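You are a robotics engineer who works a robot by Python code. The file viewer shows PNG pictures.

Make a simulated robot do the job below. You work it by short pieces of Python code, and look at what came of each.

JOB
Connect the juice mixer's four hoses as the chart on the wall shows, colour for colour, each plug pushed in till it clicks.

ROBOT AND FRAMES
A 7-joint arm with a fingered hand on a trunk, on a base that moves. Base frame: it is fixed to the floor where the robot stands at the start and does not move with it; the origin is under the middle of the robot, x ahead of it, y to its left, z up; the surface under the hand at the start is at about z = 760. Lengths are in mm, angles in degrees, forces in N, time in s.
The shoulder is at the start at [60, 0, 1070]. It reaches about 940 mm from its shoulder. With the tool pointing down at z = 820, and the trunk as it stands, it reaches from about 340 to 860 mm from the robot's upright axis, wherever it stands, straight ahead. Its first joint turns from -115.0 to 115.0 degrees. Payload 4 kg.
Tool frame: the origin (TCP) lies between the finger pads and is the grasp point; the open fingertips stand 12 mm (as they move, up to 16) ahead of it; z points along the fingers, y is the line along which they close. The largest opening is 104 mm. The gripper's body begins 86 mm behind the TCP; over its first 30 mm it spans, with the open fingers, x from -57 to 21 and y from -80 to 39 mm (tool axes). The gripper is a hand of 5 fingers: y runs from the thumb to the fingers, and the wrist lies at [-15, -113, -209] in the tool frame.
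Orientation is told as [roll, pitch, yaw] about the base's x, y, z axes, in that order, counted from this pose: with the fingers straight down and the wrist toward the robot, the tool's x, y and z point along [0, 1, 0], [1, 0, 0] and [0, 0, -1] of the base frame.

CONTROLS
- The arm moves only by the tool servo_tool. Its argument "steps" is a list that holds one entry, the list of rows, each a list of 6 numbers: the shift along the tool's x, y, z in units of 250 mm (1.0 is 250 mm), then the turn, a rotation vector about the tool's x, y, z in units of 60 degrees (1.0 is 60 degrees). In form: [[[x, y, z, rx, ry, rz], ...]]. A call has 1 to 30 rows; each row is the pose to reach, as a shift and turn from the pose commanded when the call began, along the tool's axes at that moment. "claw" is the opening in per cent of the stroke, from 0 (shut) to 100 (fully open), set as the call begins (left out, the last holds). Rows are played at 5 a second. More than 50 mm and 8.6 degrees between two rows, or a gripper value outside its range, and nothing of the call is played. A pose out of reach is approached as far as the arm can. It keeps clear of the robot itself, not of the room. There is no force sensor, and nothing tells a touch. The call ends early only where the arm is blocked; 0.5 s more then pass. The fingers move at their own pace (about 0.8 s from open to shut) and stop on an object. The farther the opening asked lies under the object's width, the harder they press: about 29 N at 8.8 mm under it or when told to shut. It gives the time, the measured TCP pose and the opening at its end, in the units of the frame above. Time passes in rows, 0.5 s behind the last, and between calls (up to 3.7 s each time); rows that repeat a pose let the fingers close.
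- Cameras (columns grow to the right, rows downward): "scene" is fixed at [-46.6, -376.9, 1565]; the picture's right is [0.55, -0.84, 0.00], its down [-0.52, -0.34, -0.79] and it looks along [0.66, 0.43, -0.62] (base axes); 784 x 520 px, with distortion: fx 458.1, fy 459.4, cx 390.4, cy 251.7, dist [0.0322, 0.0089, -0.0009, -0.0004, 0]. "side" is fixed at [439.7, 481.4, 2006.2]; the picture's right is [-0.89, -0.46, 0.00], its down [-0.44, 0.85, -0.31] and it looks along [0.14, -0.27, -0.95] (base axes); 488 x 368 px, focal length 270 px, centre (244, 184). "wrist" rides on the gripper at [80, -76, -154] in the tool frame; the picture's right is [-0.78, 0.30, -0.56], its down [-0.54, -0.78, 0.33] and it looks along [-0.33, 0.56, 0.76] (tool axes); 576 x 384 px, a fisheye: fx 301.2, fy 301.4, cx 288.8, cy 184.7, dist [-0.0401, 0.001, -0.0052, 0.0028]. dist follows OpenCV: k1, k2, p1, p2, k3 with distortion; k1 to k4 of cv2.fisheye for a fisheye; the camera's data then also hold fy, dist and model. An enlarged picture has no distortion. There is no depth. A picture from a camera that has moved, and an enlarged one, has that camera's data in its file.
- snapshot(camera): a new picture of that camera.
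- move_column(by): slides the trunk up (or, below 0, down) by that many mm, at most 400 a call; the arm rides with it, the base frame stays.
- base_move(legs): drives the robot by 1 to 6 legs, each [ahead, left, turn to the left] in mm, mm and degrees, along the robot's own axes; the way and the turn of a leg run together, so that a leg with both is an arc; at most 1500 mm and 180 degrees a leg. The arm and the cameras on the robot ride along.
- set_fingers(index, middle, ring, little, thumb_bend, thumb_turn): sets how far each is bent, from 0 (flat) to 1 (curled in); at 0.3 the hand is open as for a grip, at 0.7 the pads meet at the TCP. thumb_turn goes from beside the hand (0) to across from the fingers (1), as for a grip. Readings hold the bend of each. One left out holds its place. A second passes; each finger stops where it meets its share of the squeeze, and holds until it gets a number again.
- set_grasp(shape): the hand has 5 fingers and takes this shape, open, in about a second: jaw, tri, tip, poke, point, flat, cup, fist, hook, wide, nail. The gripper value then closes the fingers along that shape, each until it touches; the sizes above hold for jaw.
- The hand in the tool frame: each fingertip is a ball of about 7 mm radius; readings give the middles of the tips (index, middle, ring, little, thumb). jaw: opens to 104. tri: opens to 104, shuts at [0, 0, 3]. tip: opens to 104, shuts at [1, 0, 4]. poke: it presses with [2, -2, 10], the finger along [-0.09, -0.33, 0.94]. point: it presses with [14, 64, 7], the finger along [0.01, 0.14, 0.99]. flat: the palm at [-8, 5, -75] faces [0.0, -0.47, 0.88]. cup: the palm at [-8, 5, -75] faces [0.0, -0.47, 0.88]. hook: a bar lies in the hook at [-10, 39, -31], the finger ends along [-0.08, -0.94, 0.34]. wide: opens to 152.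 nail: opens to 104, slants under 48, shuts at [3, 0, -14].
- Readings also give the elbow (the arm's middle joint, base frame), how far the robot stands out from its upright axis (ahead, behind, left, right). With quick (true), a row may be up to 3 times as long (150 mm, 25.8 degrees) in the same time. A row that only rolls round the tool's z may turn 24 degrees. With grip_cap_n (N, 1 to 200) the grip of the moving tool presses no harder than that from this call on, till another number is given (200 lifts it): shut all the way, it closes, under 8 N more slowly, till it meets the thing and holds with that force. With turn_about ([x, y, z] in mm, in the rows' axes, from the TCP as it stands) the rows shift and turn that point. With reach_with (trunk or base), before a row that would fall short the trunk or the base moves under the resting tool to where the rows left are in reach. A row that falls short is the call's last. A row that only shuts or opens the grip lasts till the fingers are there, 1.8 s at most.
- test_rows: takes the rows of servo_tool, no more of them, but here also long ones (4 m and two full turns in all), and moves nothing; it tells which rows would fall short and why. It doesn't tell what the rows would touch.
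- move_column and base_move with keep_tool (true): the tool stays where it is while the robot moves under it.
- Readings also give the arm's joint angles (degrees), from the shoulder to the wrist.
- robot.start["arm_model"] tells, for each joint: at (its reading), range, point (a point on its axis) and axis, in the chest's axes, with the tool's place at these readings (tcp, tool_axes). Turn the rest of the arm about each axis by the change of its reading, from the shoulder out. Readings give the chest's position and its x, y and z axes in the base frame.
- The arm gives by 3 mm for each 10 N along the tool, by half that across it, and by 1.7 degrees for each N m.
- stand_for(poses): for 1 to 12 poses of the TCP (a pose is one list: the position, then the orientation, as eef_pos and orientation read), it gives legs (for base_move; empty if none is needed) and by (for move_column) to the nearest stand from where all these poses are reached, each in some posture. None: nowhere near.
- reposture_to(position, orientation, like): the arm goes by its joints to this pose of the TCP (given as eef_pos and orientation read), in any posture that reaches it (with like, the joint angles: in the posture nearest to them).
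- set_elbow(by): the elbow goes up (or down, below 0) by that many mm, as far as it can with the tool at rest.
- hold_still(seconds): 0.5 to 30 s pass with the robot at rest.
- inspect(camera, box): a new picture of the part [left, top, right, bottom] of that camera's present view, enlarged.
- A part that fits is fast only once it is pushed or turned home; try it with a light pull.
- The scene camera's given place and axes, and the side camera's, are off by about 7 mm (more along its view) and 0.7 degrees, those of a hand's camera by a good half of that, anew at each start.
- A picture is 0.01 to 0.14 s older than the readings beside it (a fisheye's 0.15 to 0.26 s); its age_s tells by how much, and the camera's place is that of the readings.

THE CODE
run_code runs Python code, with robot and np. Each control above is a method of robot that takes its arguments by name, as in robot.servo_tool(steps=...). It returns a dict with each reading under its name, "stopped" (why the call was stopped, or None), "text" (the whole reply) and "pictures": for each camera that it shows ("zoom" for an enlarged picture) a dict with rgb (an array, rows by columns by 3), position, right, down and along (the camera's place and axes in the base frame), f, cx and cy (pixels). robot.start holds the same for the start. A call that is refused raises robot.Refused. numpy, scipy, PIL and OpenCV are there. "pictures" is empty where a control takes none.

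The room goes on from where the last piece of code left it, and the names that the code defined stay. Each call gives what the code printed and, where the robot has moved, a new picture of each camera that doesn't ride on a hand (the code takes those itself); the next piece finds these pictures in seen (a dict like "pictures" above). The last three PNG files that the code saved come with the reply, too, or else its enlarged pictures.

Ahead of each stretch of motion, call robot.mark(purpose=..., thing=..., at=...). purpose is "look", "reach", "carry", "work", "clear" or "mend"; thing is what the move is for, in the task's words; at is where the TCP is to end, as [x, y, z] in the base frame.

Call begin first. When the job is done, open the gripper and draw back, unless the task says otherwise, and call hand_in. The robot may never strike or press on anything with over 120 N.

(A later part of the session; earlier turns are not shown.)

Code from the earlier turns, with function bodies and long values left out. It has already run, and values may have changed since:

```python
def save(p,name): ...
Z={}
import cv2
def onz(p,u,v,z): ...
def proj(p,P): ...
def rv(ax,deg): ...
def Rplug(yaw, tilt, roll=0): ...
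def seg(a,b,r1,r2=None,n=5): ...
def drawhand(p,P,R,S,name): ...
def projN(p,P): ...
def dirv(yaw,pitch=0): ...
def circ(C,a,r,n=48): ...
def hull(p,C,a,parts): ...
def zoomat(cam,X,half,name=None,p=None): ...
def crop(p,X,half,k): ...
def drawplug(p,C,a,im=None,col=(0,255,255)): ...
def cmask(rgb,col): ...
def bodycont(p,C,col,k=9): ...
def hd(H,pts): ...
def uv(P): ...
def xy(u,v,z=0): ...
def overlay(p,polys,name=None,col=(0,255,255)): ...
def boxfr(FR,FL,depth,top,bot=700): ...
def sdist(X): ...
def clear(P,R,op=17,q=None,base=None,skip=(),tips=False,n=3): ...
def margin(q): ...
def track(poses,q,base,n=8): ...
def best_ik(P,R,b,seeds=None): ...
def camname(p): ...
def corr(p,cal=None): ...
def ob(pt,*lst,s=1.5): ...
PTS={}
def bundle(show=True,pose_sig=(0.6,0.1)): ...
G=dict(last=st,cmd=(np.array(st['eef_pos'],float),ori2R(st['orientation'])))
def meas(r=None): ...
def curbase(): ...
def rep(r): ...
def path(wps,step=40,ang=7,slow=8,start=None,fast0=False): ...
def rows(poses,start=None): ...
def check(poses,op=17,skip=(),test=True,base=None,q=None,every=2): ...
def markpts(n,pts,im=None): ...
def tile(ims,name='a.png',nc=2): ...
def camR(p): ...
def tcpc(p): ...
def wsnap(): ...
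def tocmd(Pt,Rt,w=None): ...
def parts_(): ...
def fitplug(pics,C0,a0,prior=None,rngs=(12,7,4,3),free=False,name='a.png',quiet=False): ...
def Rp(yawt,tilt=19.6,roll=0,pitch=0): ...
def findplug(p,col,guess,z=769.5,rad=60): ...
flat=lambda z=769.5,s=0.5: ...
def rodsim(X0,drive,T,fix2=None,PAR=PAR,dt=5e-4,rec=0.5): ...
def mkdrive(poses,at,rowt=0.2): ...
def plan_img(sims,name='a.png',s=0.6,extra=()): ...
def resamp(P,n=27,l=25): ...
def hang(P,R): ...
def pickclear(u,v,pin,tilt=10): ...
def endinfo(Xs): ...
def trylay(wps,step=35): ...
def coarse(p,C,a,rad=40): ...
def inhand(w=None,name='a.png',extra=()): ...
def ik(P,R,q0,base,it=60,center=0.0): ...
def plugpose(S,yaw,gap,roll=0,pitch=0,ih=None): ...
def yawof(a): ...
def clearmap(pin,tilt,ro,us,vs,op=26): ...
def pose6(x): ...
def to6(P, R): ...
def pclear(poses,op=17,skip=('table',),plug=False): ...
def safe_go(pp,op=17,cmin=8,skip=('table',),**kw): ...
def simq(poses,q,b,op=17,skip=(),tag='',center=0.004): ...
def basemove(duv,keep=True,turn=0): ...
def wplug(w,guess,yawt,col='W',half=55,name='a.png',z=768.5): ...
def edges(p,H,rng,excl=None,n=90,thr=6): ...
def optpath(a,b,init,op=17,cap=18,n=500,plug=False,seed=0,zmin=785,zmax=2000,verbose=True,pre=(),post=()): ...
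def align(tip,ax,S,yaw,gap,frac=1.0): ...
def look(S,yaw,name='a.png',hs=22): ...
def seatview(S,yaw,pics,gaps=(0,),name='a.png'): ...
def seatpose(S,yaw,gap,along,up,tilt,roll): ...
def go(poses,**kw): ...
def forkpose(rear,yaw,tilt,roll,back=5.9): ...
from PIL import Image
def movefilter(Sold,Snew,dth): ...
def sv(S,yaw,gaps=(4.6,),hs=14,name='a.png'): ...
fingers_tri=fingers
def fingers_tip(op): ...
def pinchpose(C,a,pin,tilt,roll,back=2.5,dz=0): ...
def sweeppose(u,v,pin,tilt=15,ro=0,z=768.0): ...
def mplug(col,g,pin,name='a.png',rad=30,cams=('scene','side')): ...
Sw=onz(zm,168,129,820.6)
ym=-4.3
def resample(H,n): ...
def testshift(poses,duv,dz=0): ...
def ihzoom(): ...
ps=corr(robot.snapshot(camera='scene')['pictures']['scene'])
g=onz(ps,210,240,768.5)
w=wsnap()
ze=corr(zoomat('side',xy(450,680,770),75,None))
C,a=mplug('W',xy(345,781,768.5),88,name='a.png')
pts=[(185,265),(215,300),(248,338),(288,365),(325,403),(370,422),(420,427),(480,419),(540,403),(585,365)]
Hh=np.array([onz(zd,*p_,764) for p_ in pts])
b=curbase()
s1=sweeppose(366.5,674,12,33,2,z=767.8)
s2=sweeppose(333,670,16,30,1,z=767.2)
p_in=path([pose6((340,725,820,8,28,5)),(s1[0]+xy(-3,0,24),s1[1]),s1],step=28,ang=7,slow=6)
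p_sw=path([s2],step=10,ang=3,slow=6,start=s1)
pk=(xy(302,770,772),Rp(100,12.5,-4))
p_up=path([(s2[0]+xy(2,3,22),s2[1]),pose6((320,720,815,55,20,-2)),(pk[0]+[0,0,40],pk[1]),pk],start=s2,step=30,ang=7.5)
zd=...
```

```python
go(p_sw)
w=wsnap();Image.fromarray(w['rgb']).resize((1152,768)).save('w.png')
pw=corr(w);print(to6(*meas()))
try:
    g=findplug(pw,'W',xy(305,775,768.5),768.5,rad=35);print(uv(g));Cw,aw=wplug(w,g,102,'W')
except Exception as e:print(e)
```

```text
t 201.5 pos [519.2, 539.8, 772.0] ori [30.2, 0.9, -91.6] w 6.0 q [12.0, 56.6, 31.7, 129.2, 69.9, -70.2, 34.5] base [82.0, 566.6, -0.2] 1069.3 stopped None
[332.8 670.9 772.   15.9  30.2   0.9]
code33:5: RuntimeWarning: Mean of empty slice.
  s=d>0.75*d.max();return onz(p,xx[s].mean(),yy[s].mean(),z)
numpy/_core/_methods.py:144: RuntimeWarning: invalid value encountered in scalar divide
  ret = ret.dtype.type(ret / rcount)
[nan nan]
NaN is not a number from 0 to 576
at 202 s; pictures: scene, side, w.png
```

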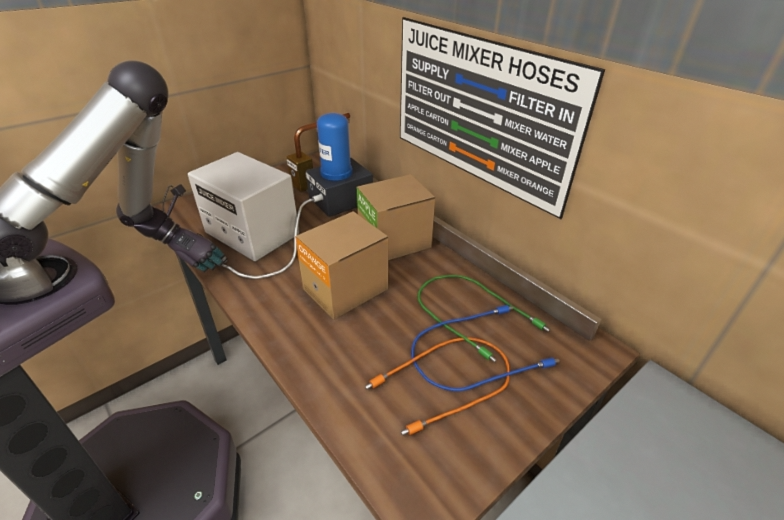

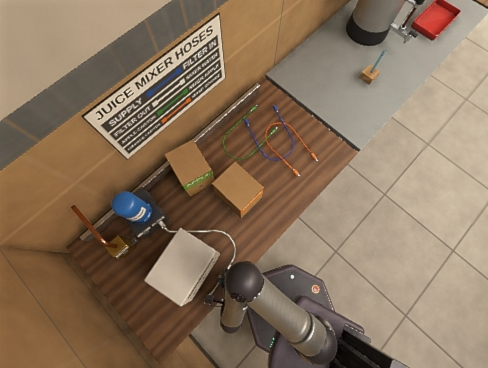

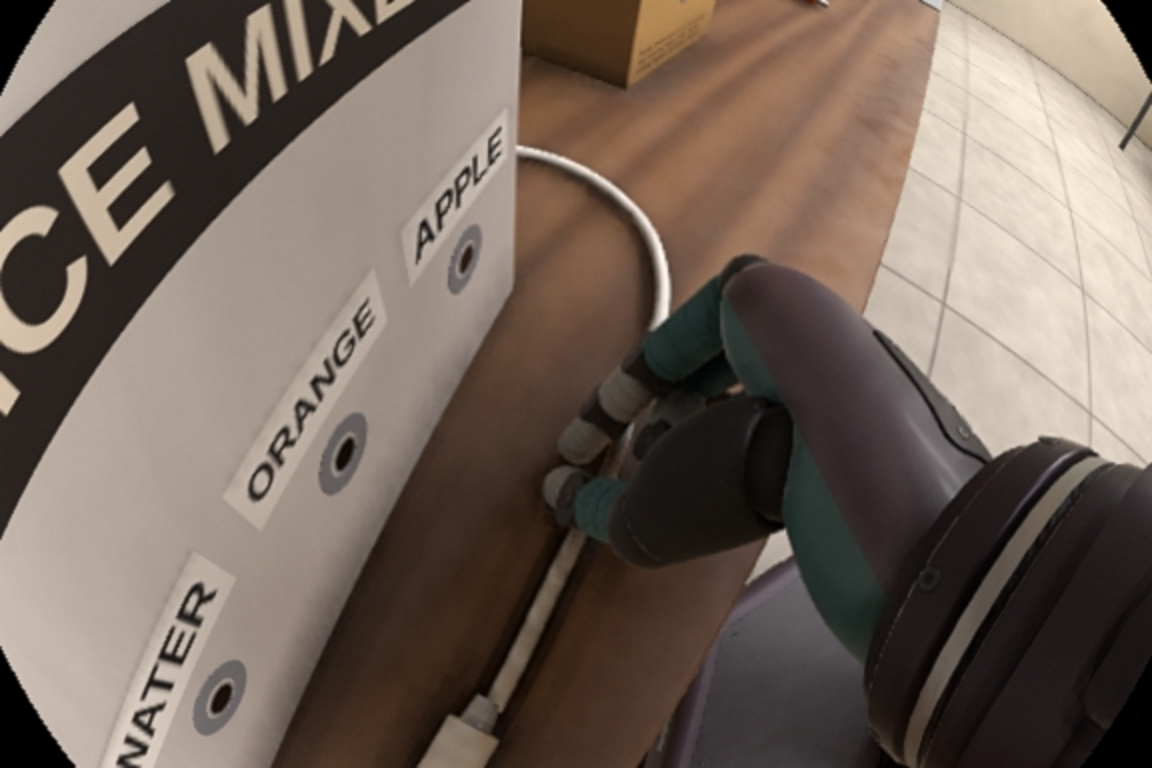

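```python
X1=onz(pw,472/2,728/2,768.5);X2=onz(pw,545/2,600/2,763.5);print(uv(X1),uv(X2),(Sw-X1)@dirv(ym))
ims=[]
for n_ in ('water','morange','mapple'):
    Z['w5'+n_]=zoomat('wrist',PTS[n_],30,None,w);Z['s5'+n_]=zoomat('scene',PTS[n_],10,None)
    for k_ in ('w5','s5'):
        p_=corr(Z[k_+n_]);im=p_['rgb'].copy();A_=dirv(ym);th=np.linspace(0,2*np.pi,60)
        for r_ in (11,4):cv2.polylines(im,[(projN(p_,PTS[n_]+r_*(np.outer(np.cos(th),dirv(ym+90))+np.outer(np.sin(th),[0,0,1])))*16).astype(np.int32)],True,(0,255,255),1,cv2.LINE_AA,4)
        ims.append(im)
tile(ims,'a.png');print([i.shape for i in ims[:2]])
```

```text
[311.7 760.4] [317.6 712.1] 53.55452065949675
[(576, 576, 3), (521, 784, 3)]
at 202 s; pictures: a.png
```

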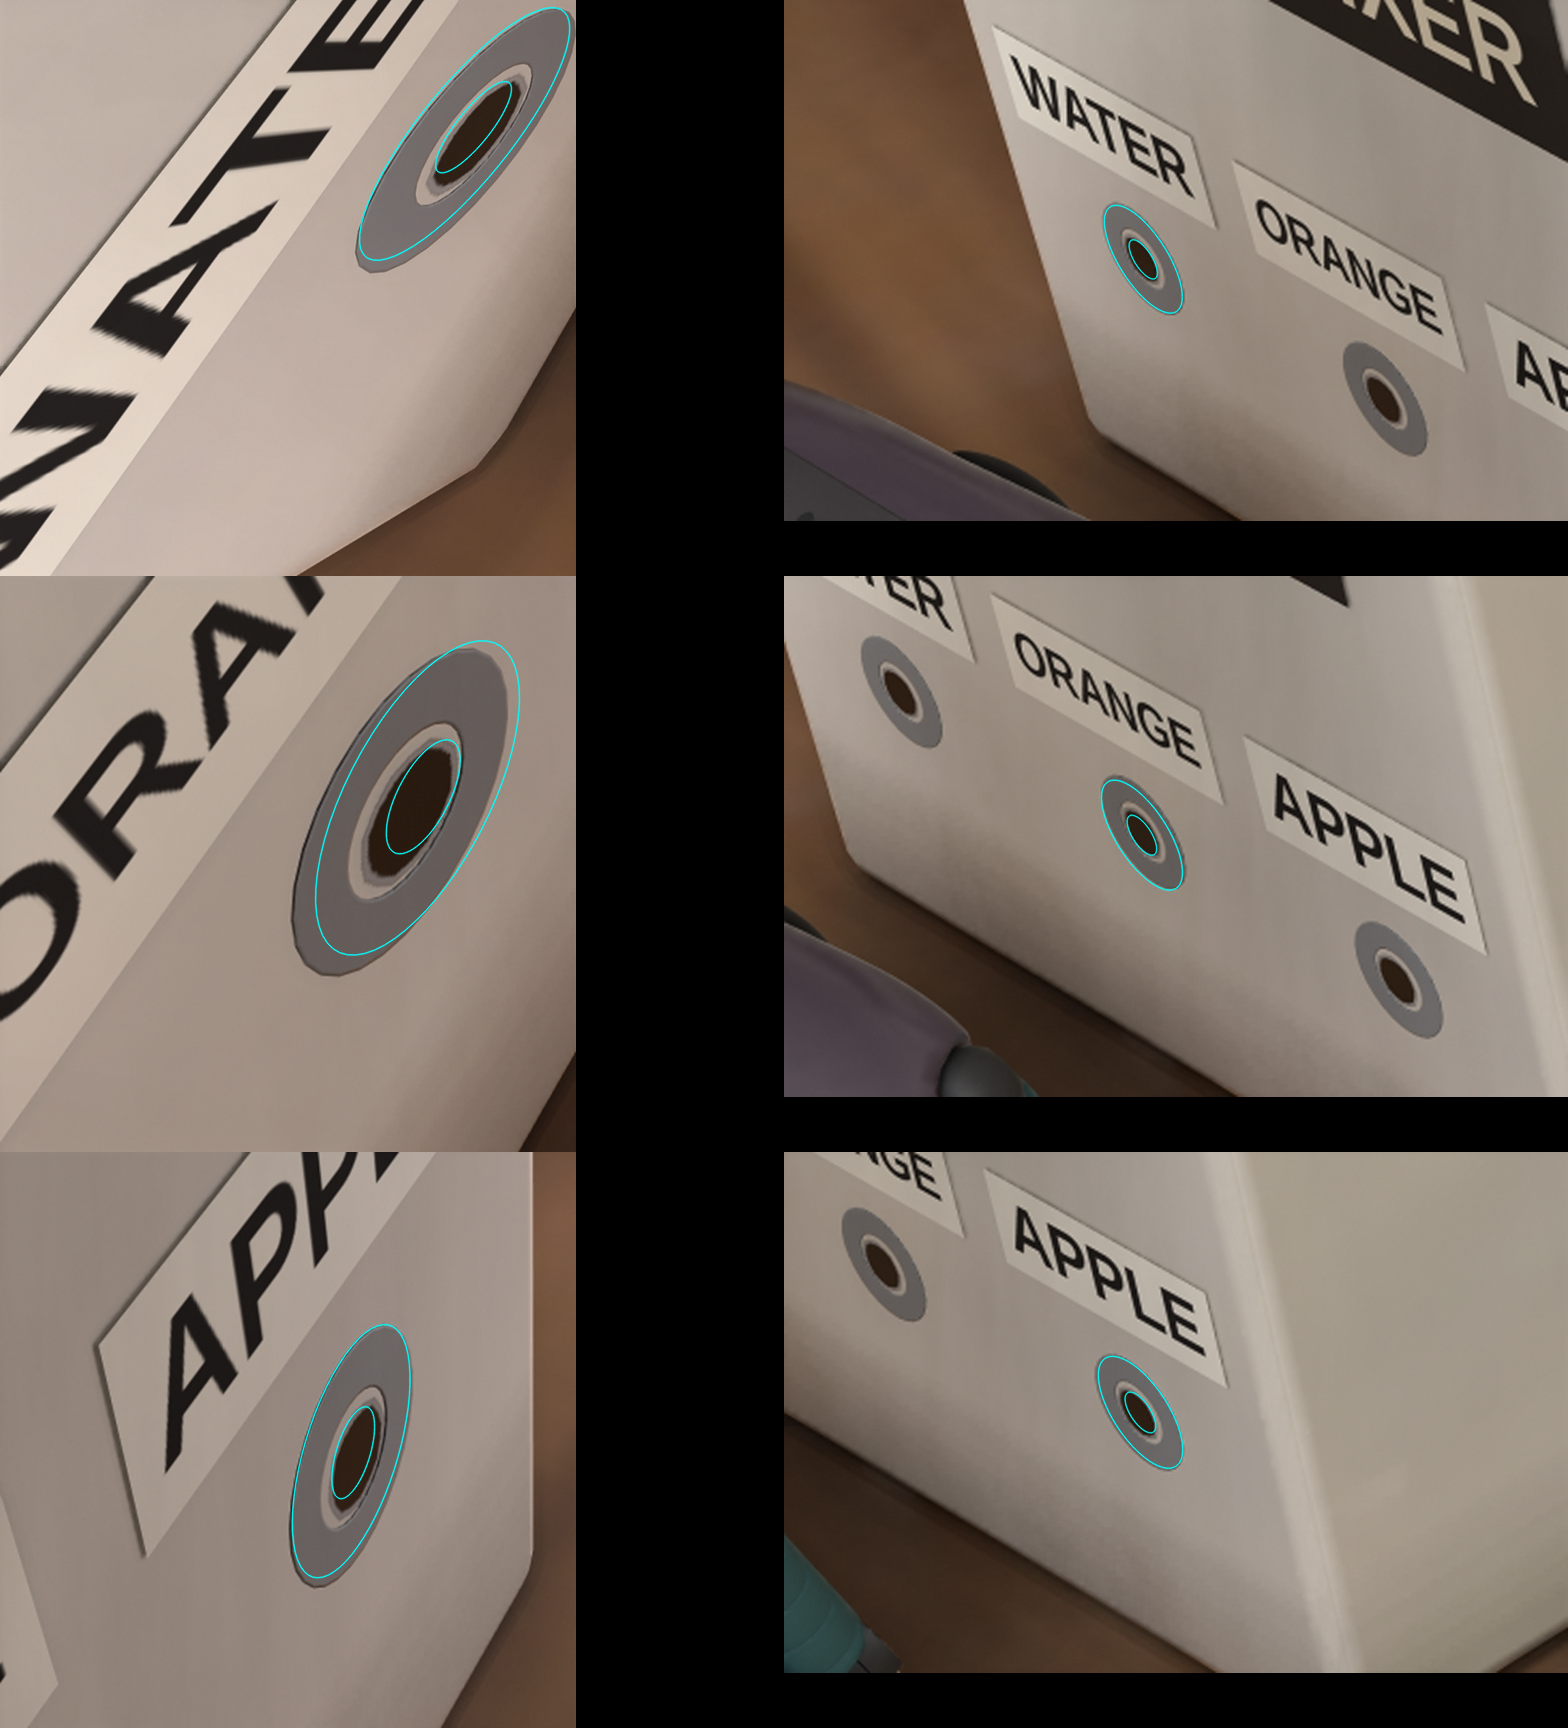

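```python
PTS['morange']=(PTS['water']+PTS['mapple'])/2
s3=sweeppose(326,668,17,29,1,z=767.2)
pp=path([s3],step=7,ang=3,slow=5)+path([(s3[0]+xy(2,3,18),s3[1]),pose6((318,695,812,30,22,0))],start=s3,step=25,ang=7,slow=14)
go(pp)
fingers=fingers_tri
print(clear(*G['cmd'],104,tips=True))
rep(robot.set_grasp(shape='tri'))
C,a=mplug('W',xy(302,771,768.5),100,cams=('scene',))
w=wsnap();Image.fromarray(w['rgb']).resize((1152,768)).save('w.png')
```

```text
t 204.0 pos [512.7, 567.7, 812.3] ori [22.1, 0.0, -77.4] w 5.2 q [14.1, 45.5, 37.2, 133.0, 75.2, -63.8, 13.9] base [82.0, 566.6, -0.2] 1067.6 stopped None
[('mixer', 32), ('table', 37), ('orange', 213)]
t 204.9 pos [512.9, 567.5, 812.4] ori [22.1, 0.0, -77.4] w 96.3 q [14.2, 45.5, 37.1, 133.0, 75.2, -63.7, 13.9] base [82.0, 566.6, -0.2] 1067.6 stopped None
[313.3 728.8] 768.5 pin 103.0
at 205 s; pictures: scene, side, a.png, w.png
```

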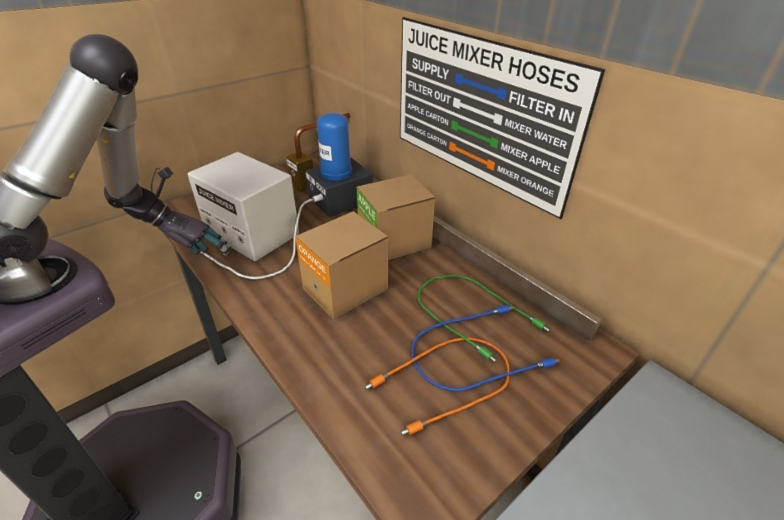

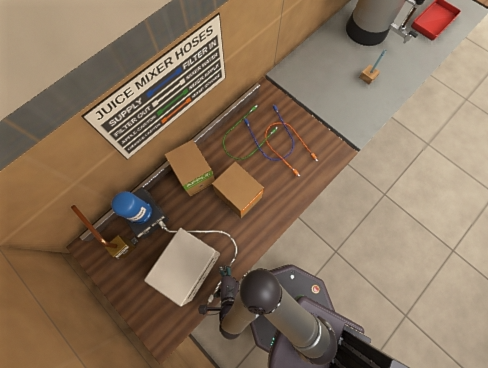

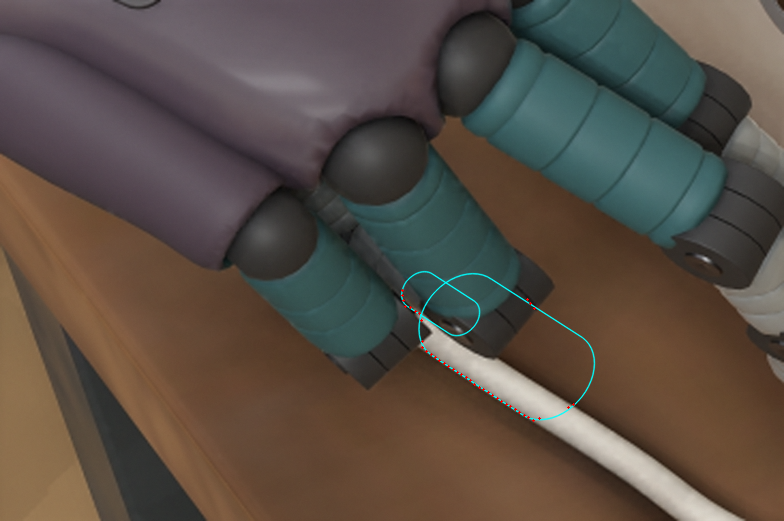

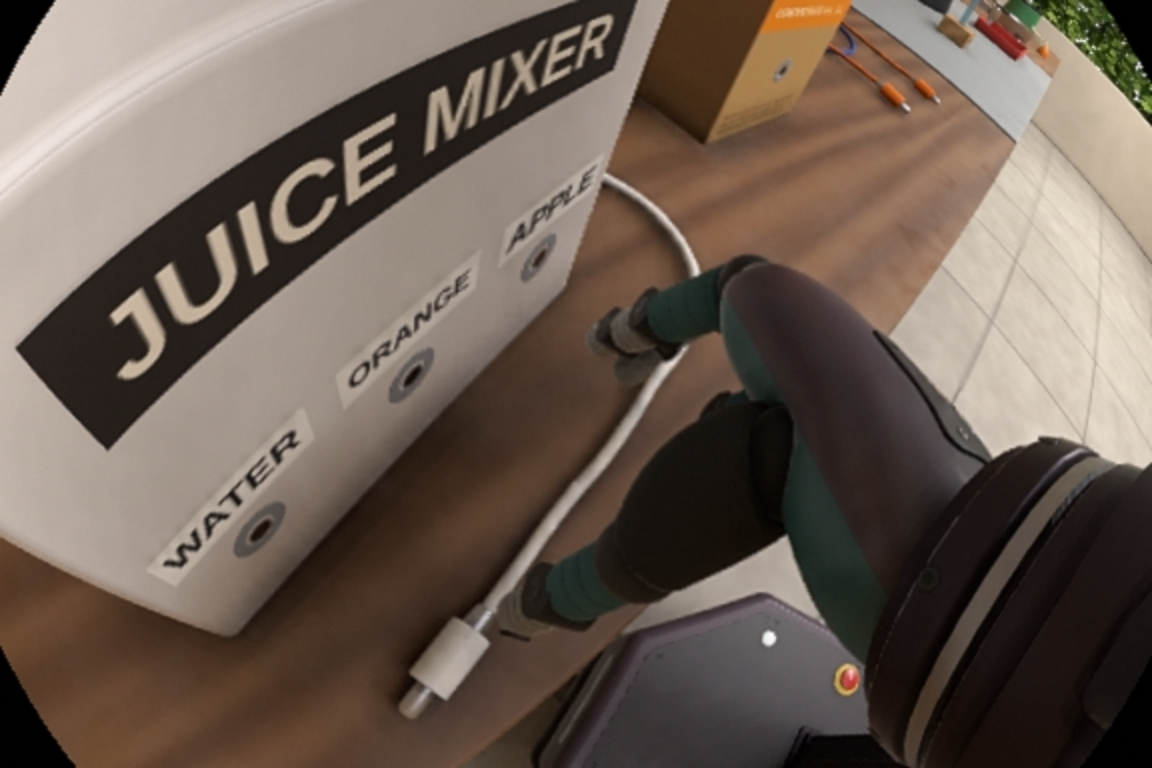

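```python
pw=corr(w);g=onz(pw,449/2,658/2,768.5);tp=onz(pw,408/2,712/2,768.5);pin=(yawof(tp-g)+17.5);print(uv(g),pin)
C,a=fitplug([corr(zoomat('wrist',g,40,None,w))],g,dirv(pin-17.5),prior=flat(768.5,0.7),name='a.png');pin=yawof(a)+17.5;print(uv(C),pin,(Sw-C)@dirv(ym))
def tripose(C,a,ahead=3.5,skew=0,tilt=12.5,roll=-4,z=769.4):
    P=np.array(C)-a*ahead;P[2]=z;return P,Rp(yawof(a)+17.5+skew,tilt,roll)
Pg,Rg=tripose(C,a);print(clear(Pg,Rg,27,skip=('table',)))
pre=path([pose6((305,745,810,70,16,-2)),(Pg+[0,0,26],Rg)],step=30,ang=7.5)
G['ih']=(Rg.T@(C-Pg-[0,0,3.2]),Rg.T@a);print(G['ih'])
Pe,Re=plugpose(Sw,ym,16,roll=5);print(to6(Pe,Re),clear(*plugpose(Sw,ym,-14.2,roll=5),17,tips=True,n=2))
pc=path([pose6((296,772,795,92,14,-3)),pose6((298,775,822,50,15,1)),(Pe,Re)],start=(Pg,Rg),step=30,ang=7.5)
print(len(pre),len(pc),pclear(pre,27).round(),pclear(pc,17,plug=True).round(),testshift(pre+[(Pg,Rg)]+pc,(0,0)))
simq(pre+[(Pg,Rg)]+pc,np.array(G['last']['joint angles']),b,op=27,skip=('table',))
```

```text
[298.1 766.2] 105.46827985238362
C [514.4 641.2 769.1] yaw 85.9 pitch 3.0 rms 0.68 sd [0.  0.1 0.5 0.2 0.9]
[297.7 766.2] 103.41725270772696 65.79808882654262
[('mixer', 17), ('lwall', 283), ('orange', 285)]
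(array([ 2.7, -0.2,  4.2]), array([1. , 0. , 0.2]))
[313.5 781.2 824.2  13.4   9.5   5. ] [('mixer', 3), ('table', 50)]
12 14 [42. 40. 35. 31. 26. 23. 20. 19. 18. 17. 18. 17.] [21. 21. 21. 23. 24. 26. 29. 32. 32. 28. 23. 19. 16. 14.] every row is in reach
 27 rows; end q [  5.  48.  40. 111. 113. -70.  -5.] err 0 margin 14 jump 10 ('mixer', 17, 9)
at 205 s; pictures: scene, side, a.png
```

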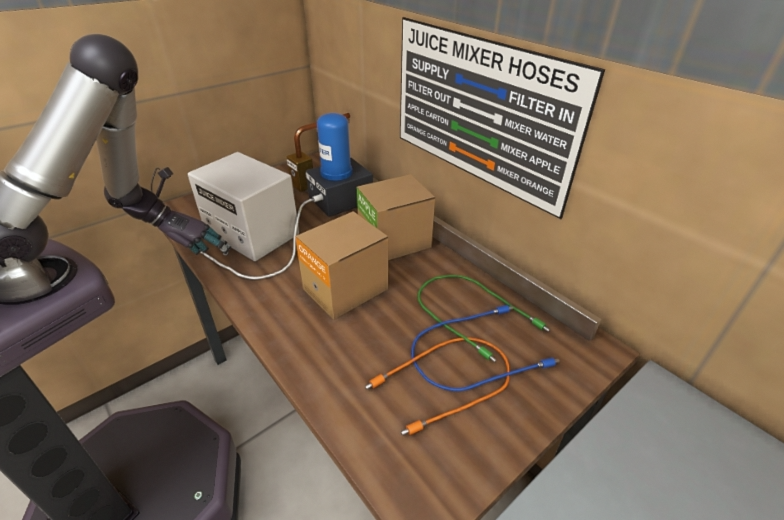

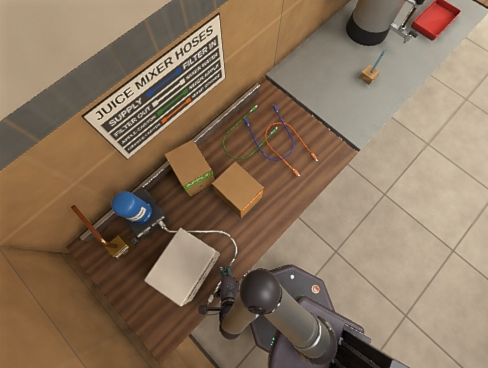

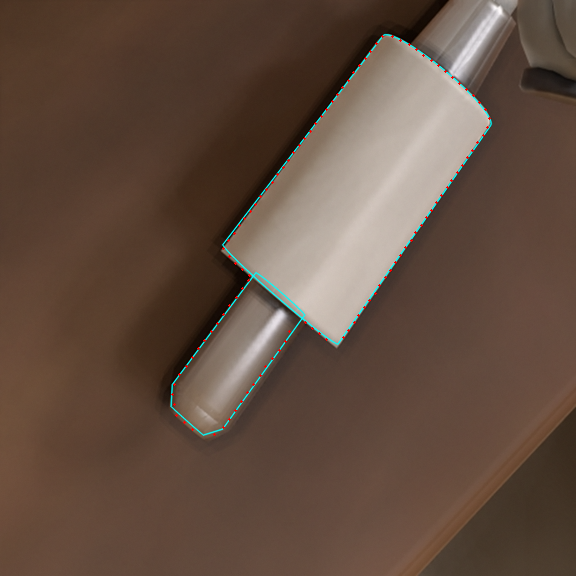

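```python
a=dirv(yawof(a))
Pg,Rg=tripose(C,a,ahead=3.2,tilt=8.5,roll=-3,z=769.6);print(clear(Pg,Rg,27,skip=('table',)))
pre=path([pose6((305,745,810,70,14,-2)),(Pg+[0,0,24],Rg)],step=30,ang=7.5)
robot.mark(purpose='reach',thing='white hose free plug',at=[float(x) for x in Pg])
safe_go(pre,op=27,cmin=10,claw=28,grip_cap_n=8)
w=wsnap();Cw,aw=wplug(w,C,103,'W');print('cmd',to6(*G['cmd']),'meas',to6(*meas()),'cam',to6(*tcpc(w)),G['last']['fingertips'])
```

```text
[('mixer', 17), ('lwall', 270), ('orange', 291)]
 12 rows; end q [ 21.  44.  31. 136.  20. -40. -20.] err 0 margin 15 jump 7 ('mixer', 16, 9)
t 208.0 pos [514.3, 638.8, 793.7] ori [8.6, -3.1, -4.2] w 27.8 q [20.9, 44.5, 30.8, 136.9, 20.1, -41.0, -19.5] base [82.0, 566.6, -0.2] 1069.9 stopped None
plug [296.4 769. ] 768.6 pin 103.9 tool [ 2.1 -1.3 24. ]
cmd [298.5 763.1 793.6 103.4   8.5  -3. ] meas [298.4 763.9 793.7 103.3   8.6  -3.1] cam [297.7 763.5 792.1 103.3   8.6  -3. ] [[8.0, 21.3, 3.8], [-8.7, 21.2, 4.0], [-24.5, -6.9, -55.4], [-36.1, -8.2, -61.6], [0.7, -21.7, 2.7]]
at 208 s; pictures: scene, side, a.png
```

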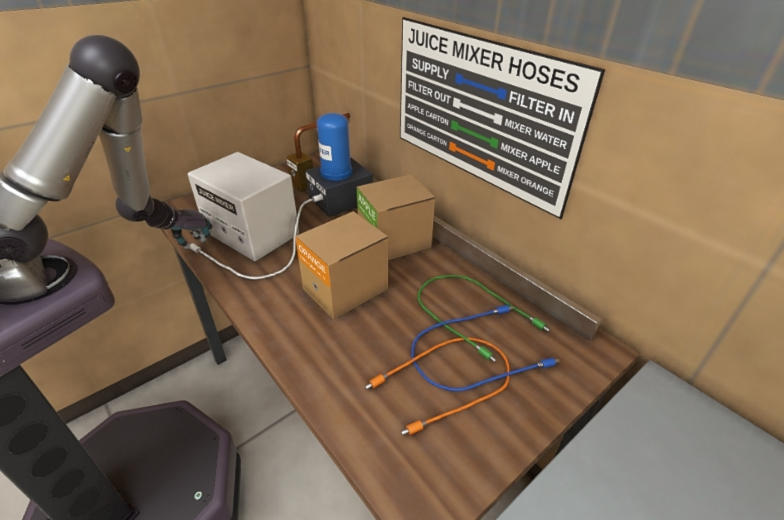

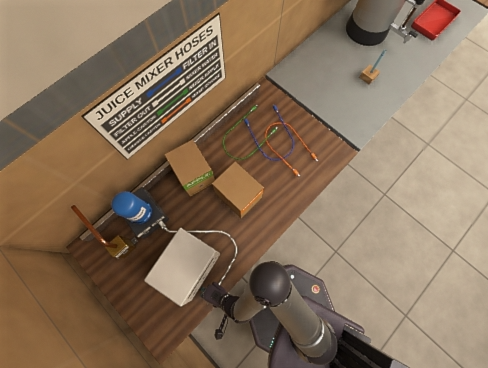

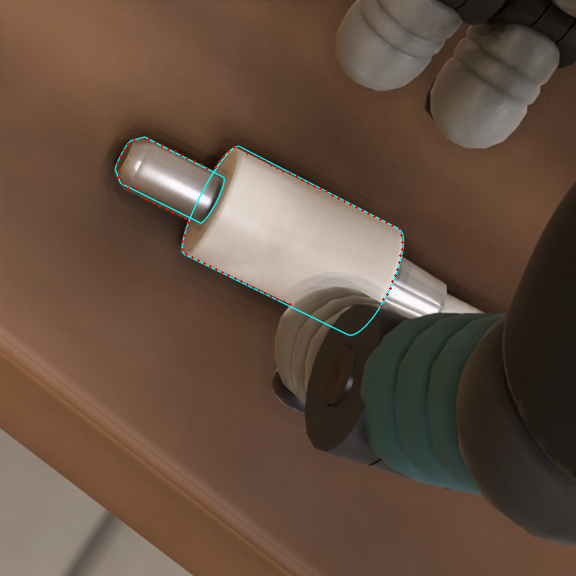

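```python
Pg=Pg+xy(0.1,1.8,0);Rg=Rp(103.8,8.5,-3)
G['ih']=(np.array([2.6,0,4.3]),np.array([np.cos(np.radians(8)),0,np.sin(np.radians(8))]))
dn=path([(Pg+[0,0,10],Rg),(Pg,Rg)],step=10,ang=4,slow=4)
Pe,Re=plugpose(Sw,ym,34,roll=3)
pc=path([(Pg+[0,0,8],Rg),pose6((295,772,797,90,10,-2)),pose6((295,776,820,50,10,1)),(Pe,Re)],start=(Pg,Rg),step=30,ang=7.5);print(len(pc),to6(Pe,Re),testshift(dn+pc,(0,0)))
go(dn);go([(Pg,Rg)]*2,claw=5,grip_cap_n=8);print(to6(*meas()),G['last']['fingertips'])
z_a=ihzoom();w_a=wsnap()
if 10<G['last']['gripper_width']<20:
    robot.mark(purpose='carry',thing='white hose free plug',at=[float(x) for x in Pe])
    go(pc);print(G['last']['fingertips'])
    z_b=ihzoom();w=wsnap();z_c=corr(zoomat('scene',Sw-dirv(ym)*30,20,None))
    Pc,Rc=tcpc(w);C0=Pc+Rc@G['ih'][0];a0=Rc@G['ih'][1]
    tile([drawplug(z_b,C0,a0),drawplug(z_c,C0,a0)],'a.png');save(z_a,'b.png')
else: save(z_a,'a.png')
```

```text
15 [296.  777.5 824.5  13.2   8.    3. ] every row is in reach
t 209.2 pos [515.6, 639.4, 773.4] ori [8.7, -3.0, -3.6] w 27.8 q [20.2, 49.5, 29.4, 135.3, 17.7, -43.9, -19.4] base [82.0, 566.6, -0.2] 1070.1 stopped None
t 210.5 pos [515.9, 640.4, 773.0] ori [8.6, -3.0, -3.8] w 14.4 q [20.1, 49.7, 29.4, 135.2, 17.5, -44.1, -19.4] base [82.0, 566.6, -0.2] 1070.0 stopped None
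[299.5 765.9 773.  103.7   8.6  -3. ] [[8.2, 14.0, 4.4], [-9.2, 13.8, 1.7], [-24.3, -7.1, -62.6], [-36.1, -8.0, -68.4], [0.8, -12.7, 2.3]]
t 214.1 pos [516.7, 654.3, 825.0] ori [8.1, 3.1, -94.4] w 13.5 q [1.6, 46.4, 39.1, 112.4, 115.6, -70.5, -4.4] base [82.0, 566.6, -0.2] 1069.7 stopped None
[[9.0, 13.5, 4.4], [-8.6, 15.2, 3.7], [-24.4, -4.8, -65.1], [-37.4, -5.2, -71.3], [0.0, -13.3, 2.3]]
at 214 s; pictures: scene, side, a.png, b.png
```

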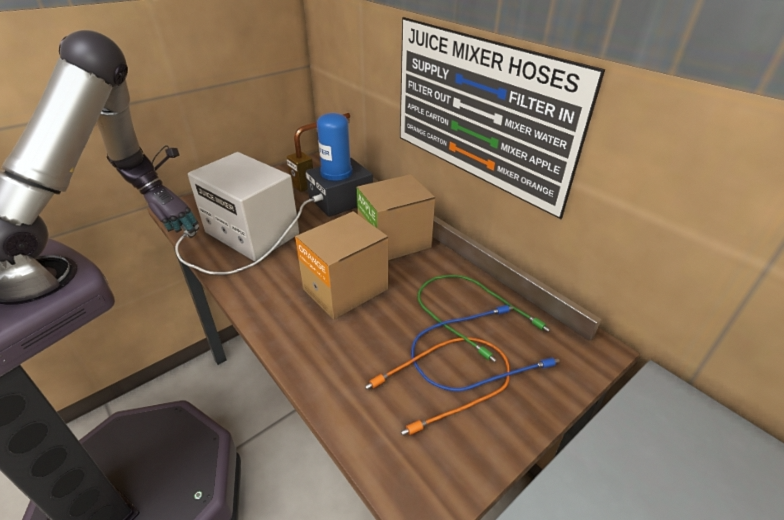

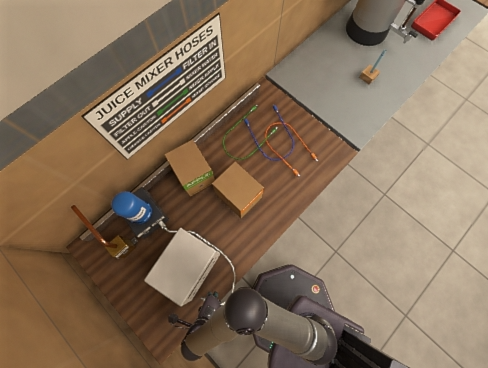

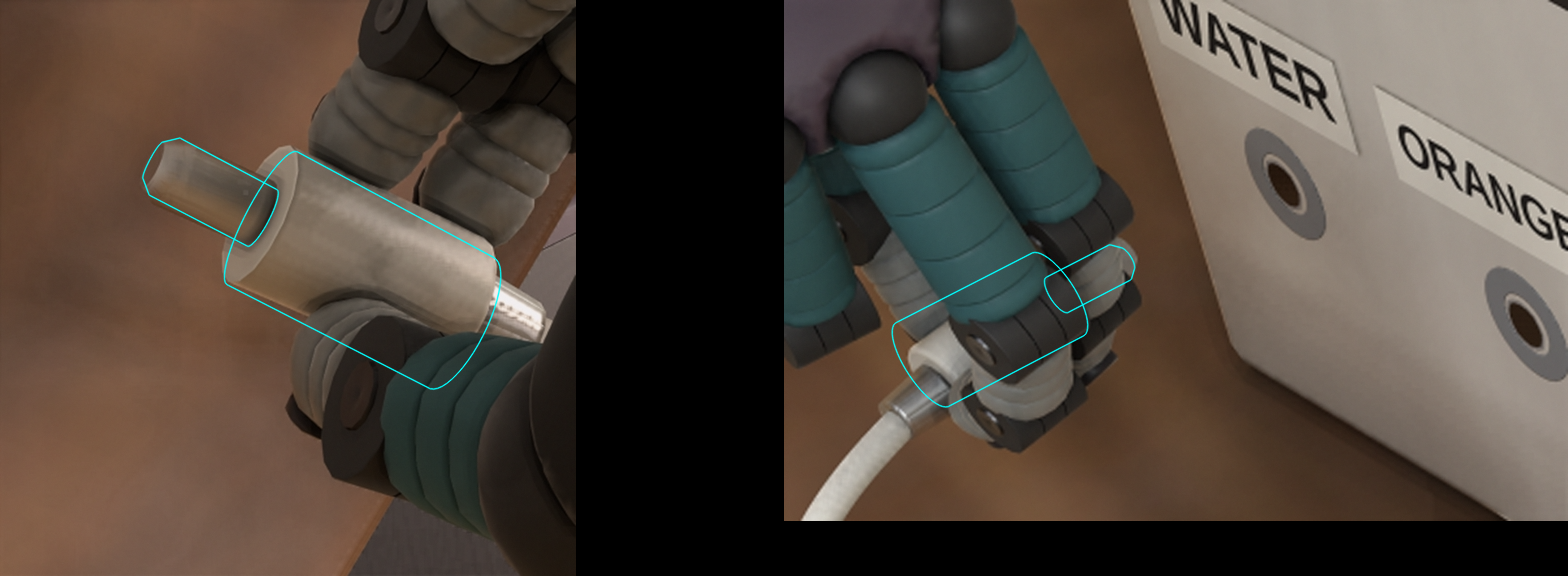

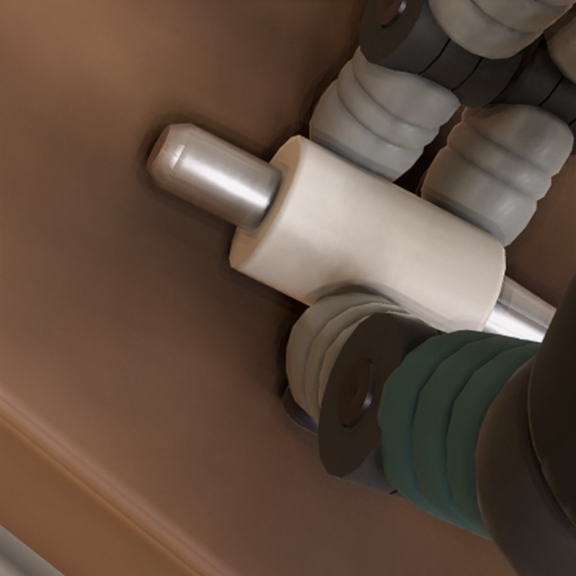

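```python
def fitwith(zw,C0,a0,pts=(),name='a.png'):
    """pts: (picture, distance along axis from the centre, u, v, sigma px)"""
    def prior(C,a):
        r=[]
        for p_,d_,u_,v_,s_ in pts:r+=list((proj(p_,C+a*d_)-(u_,v_))/s_)
        return r+[0.]
    C,a=fitplug([zw],C0,a0,prior=prior,name=None,rngs=(8,5,3,3));return C,a
def drawfull(p_,C,a):
    im=drawplug(p_,C,a,np.clip(255*(p_['rgb']/255.)**0.8,0,255).astype(np.uint8));cv2.polylines(im,[(hull(p_,C,a,[(-13.55,5.3),(-23.5,4.3)])*16).astype(np.int32)],True,(0,255,255),1,cv2.LINE_AA,4);return im
C1,a1=fitwith(z_b,C0,a0);C2,a2=fitwith(z_b,C0,a0,[(z_c,-23.3,112,419,2.5)])
for C_,a_ in((C1,a1),(C2,a2)):
    tip=C_+a_*27.75;print('tip off (along,left,up)',[round(float((tip-Sw)@d_),1) for d_ in(dirv(ym),dirv(ym+90),np.array([0,0,1.]))],'yaw err %.1f pitch %.1f'%(yawof(a_)-ym,np.degrees(np.arcsin(a_[2]))),'tool',Rc.T@(C_-Pc))
print('cam-meas',Pc-meas()[0],'meas-cmd',meas()[0]-G['cmd'][0])
tile([drawfull(z_b,C2,a2),drawfull(z_c,C2,a2)],'a.png')
```

```text
C [522.1 652.9 822.7] yaw 1.4 pitch 5.5 rms 0.86 sd [0.3 0.3 0.7 0.9 2.2]
C [520.6 651.6 819.5] yaw 1.8 pitch 6.6 rms 0.45 sd [0.3 0.2 0.6 0.6 1.5]
tip off (along,left,up) [-31.4, 3.4, 4.7] yaw err 5.7 pitch 5.5 tool [4.  0.4 3.2]
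tip off (along,left,up) [-32.9, 2.1, 2.1] yaw err 6.1 pitch 6.6 tool [2.2 2.  6. ]
cam-meas [ 1.  -0.8  0.3] meas-cmd [0.6 1.8 0.5]
at 214 s; pictures: a.png
```

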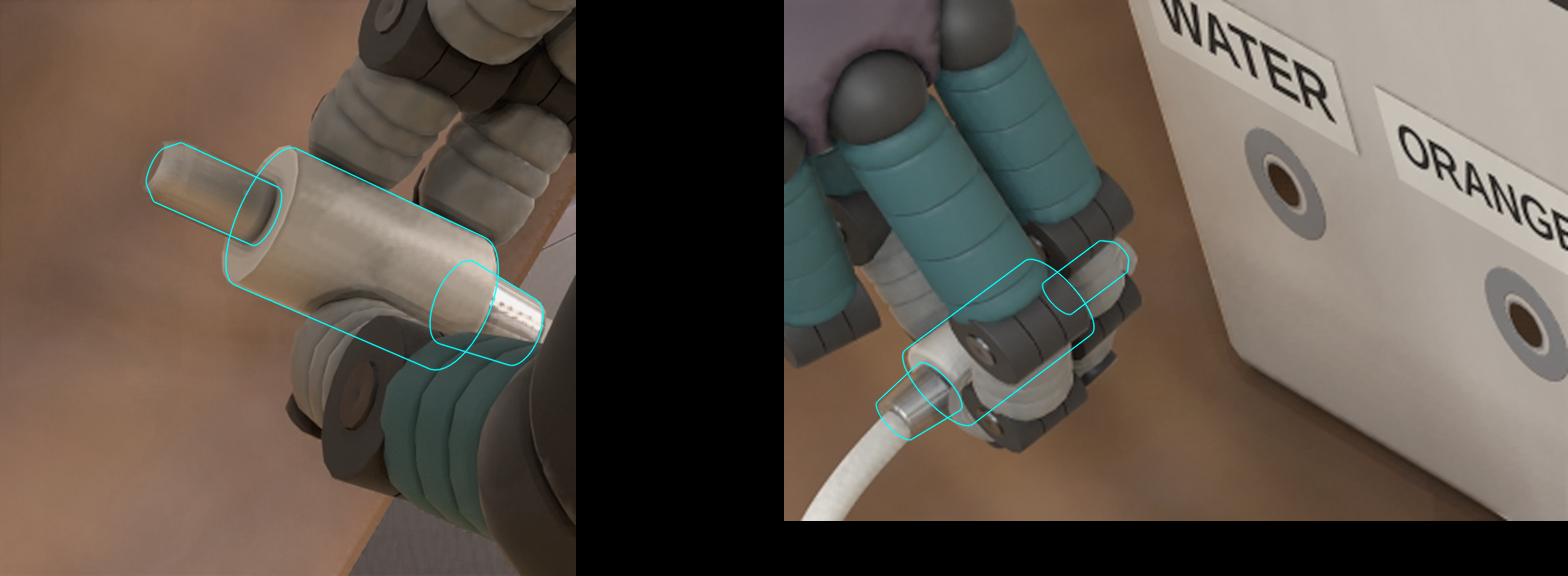

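```python
def offs(C,a,S,yaw):
    tip=C+a*27.75;print('tip off (along,left,up)',[round(float((tip-S)@d_),1) for d_ in(dirv(yaw),dirv(yaw+90),np.array([0,0,1.]))],'yaw err %.1f pitch %.1f'%(yawof(a)-yaw,np.degrees(np.arcsin(a[2]))))
def align2(C,a,S,yaw,gap,dyaw=0,pitch=0,droll=0):
    """command that puts the tip at gap before the socket, the plug at yaw+dyaw and the given pitch"""
    A_=dirv(yaw+dyaw)*np.cos(np.radians(pitch))+np.array([0,0,np.sin(np.radians(pitch))]);v=np.cross(a,A_)
    Q=rv(A_,droll)@rv(v,np.degrees(np.arcsin(np.linalg.norm(v))));P0,R0_=G['cmd']
    return np.array(S)-dirv(yaw)*gap+Q@(P0-(C+a*27.75)),Q@R0_
Cf=C2+np.array([0.1,0.4,0.3]);af=a2
Pa,Ra=align2(Cf,af,Sw,ym,2.5,dyaw=-1,pitch=3.5,droll=3);print(to6(Pa,Ra),clear(Pa+dirv(ym)*12.1,Ra,13,tips=True,n=2))
robot.mark(purpose='work',thing='white hose plug into MIXER WATER',at=[float(x) for x in Pa+dirv(ym)*16])
pp=path([(Pa-dirv(ym)*9,Ra),(Pa,Ra)],step=14,ang=4,slow=4)
go(pp);print([G['last']['fingertips'][i] for i in (0,1,4)])
z_b=ihzoom();w=wsnap();z_c=corr(zoomat('scene',Sw-dirv(ym)*18,13,None));z_d=corr(zoomat('side',Sw-dirv(ym)*18,10,None))
ap=Ra@Rc.T@af;Cp=Sw-dirv(ym)*2.5-ap*27.75
print(meas()[0]-G['cmd'][0],tcpc(w)[0]-meas()[0])
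tile([drawfull(z_b,Cp,ap),drawfull(z_c,Cp,ap),drawfull(z_d,Cp,ap),z_c['rgb']],'a.png')
```

```text
[325.3 785.6 823.9   6.1   4.5   6.3] [('mixer', 6), ('table', 51)]
t 215.9 pos [546.0, 653.2, 825.0] ori [4.4, 6.4, -101.3] w 5.6 q [5.1, 49.1, 39.8, 104.2, 121.4, -72.3, -10.4] base [82.0, 566.6, -0.2] 1069.7 stopped None
[[8.0, 10.4, 4.5], [-8.8, 10.3, 3.7], [0.2, -10.9, 2.8]]
[-0.5  1.8  1.1] [-0.1  1.  -0.7]
at 216 s; pictures: scene, side, a.png
```

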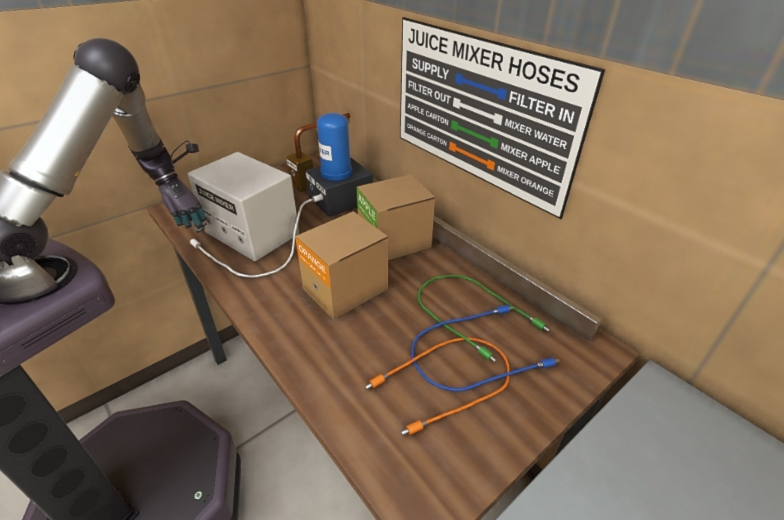

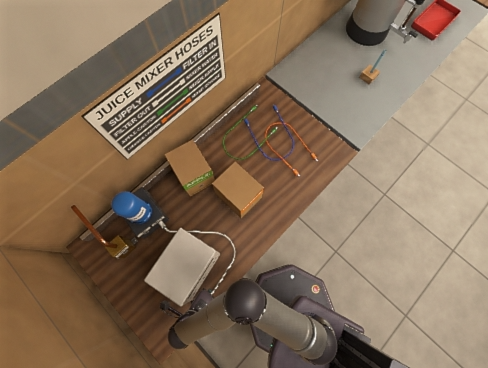

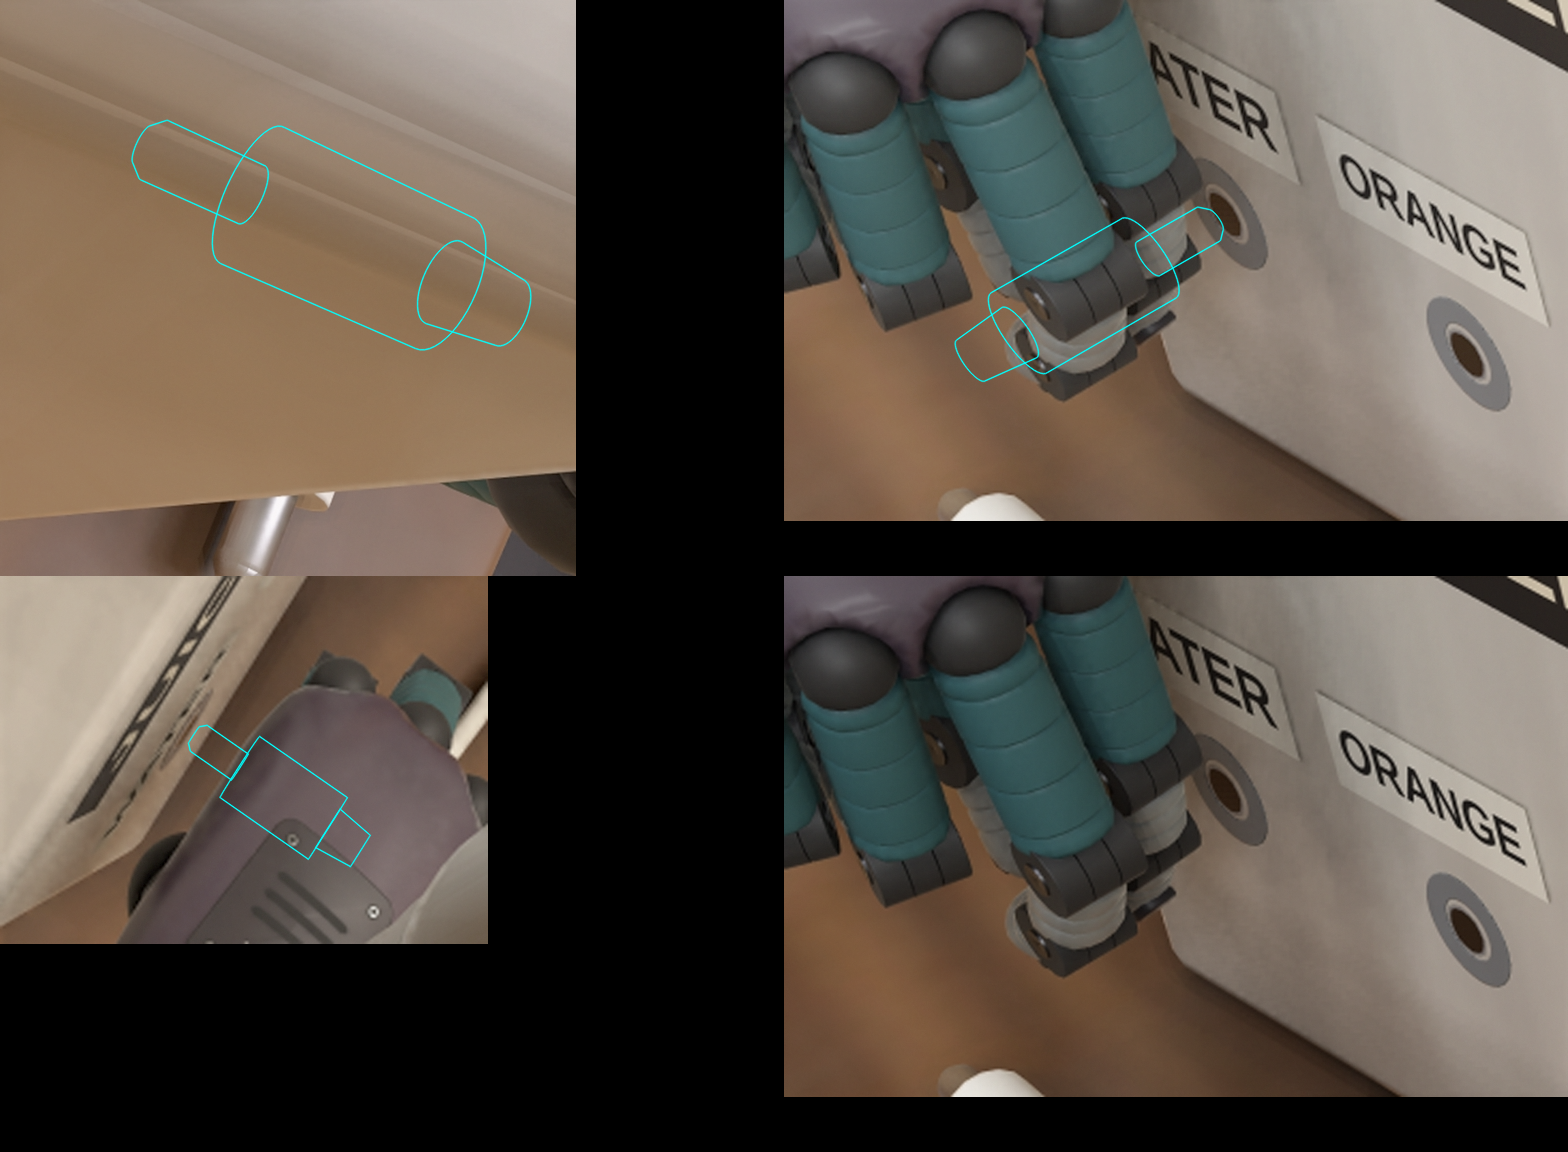

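```python
ps=corr(robot.snapshot(camera='scene')['pictures']['scene']);g=onz(ps,194,243,768.5);print(uv(g))
C,a=mplug('W',g,100,cams=('scene',));print((Sw-C)@dirv(ym))
```

```text
[304.2 791.8]
[305.9 786.8] 768.5 pin 96.9
53.097848721821684
at 216 s; pictures: a.png
```

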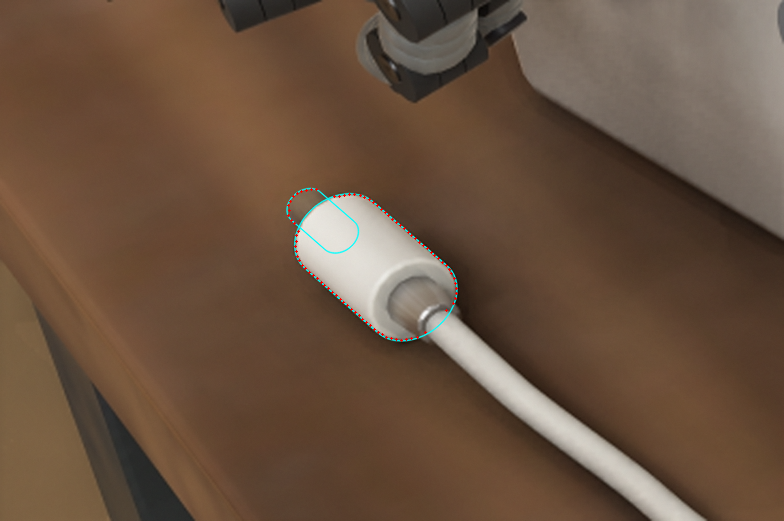

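```python
robot.mark(purpose='mend',thing='white hose free plug',at=[float(x) for x in C])
go(path([pose6((292,775,826,22,9,2))],step=22,ang=7))
print(clear(*G['cmd'],104,tips=True))
rep(robot.set_grasp(shape='nail'));print(G['last']['fingertips'],G['last']['bend'])
fingers=fingers_tip
pp=path([pose6((296,778,815,60,9,0)),pose6((300,786,805,96,9,-2))],step=25,ang=7.5)
safe_go(pp,op=27,cmin=5,claw=27,grip_cap_n=10);print(G['last']['fingertips'],G['last']['bend'])
z_b=ihzoom();z_c=corr(zoomat('scene',G['cmd'][0]+[0,0,5],24,None));z_d=corr(zoomat('side',G['cmd'][0],14,None))
tile([z_b['rgb'],z_c['rgb']],'a.png');w=wsnap();Image.fromarray(w['rgb']).resize((1152,768)).save('w.png')
```

```text
t 217.3 pos [512.4, 653.5, 827.0] ori [9.2, 1.9, -85.4] w 6.1 q [1.0, 44.6, 38.8, 116.8, 109.6, -68.0, -6.0] base [82.0, 566.6, -0.2] 1069.7 stopped None
[('mixer', 42), ('table', 51), ('lwall', 194)]
t 218.2 pos [512.3, 653.3, 827.0] ori [9.2, 1.8, -85.4] w 97.5 q [0.9, 44.6, 38.8, 116.8, 109.6, -68.1, -6.0] base [82.0, 566.6, -0.2] 1069.7 stopped None
[[1.6, 57.6, 4.1], [-10.0, -4.9, -45.3], [-25.0, -6.6, -55.7], [-36.4, -8.1, -62.5], [-0.6, -57.4, 1.9]] [0.31, 0.92, 0.95, 0.96, 0.34, 0.98]
 12 rows; end q [ 14.  42.  32. 134.  36. -41. -21.] err 0 margin 18 jump 9 ('mixer', 10, 10)
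t 221.3 pos [521.5, 658.8, 804.7] ori [8.8, -1.9, -11.6] w 27.6 q [14.6, 41.9, 32.9, 135.1, 36.9, -41.5, -21.0] base [82.0, 566.6, -0.2] 1069.6 stopped None
[[1.7, 20.8, -12.9], [-9.0, -4.1, -46.6], [-24.9, -7.1, -55.4], [-35.7, -8.3, -60.7], [2.1, -21.5, -15.3]] [0.71, 0.93, 0.95, 0.96, 0.5, 1.0]
at 221 s; pictures: scene, side, a.png, w.png
```

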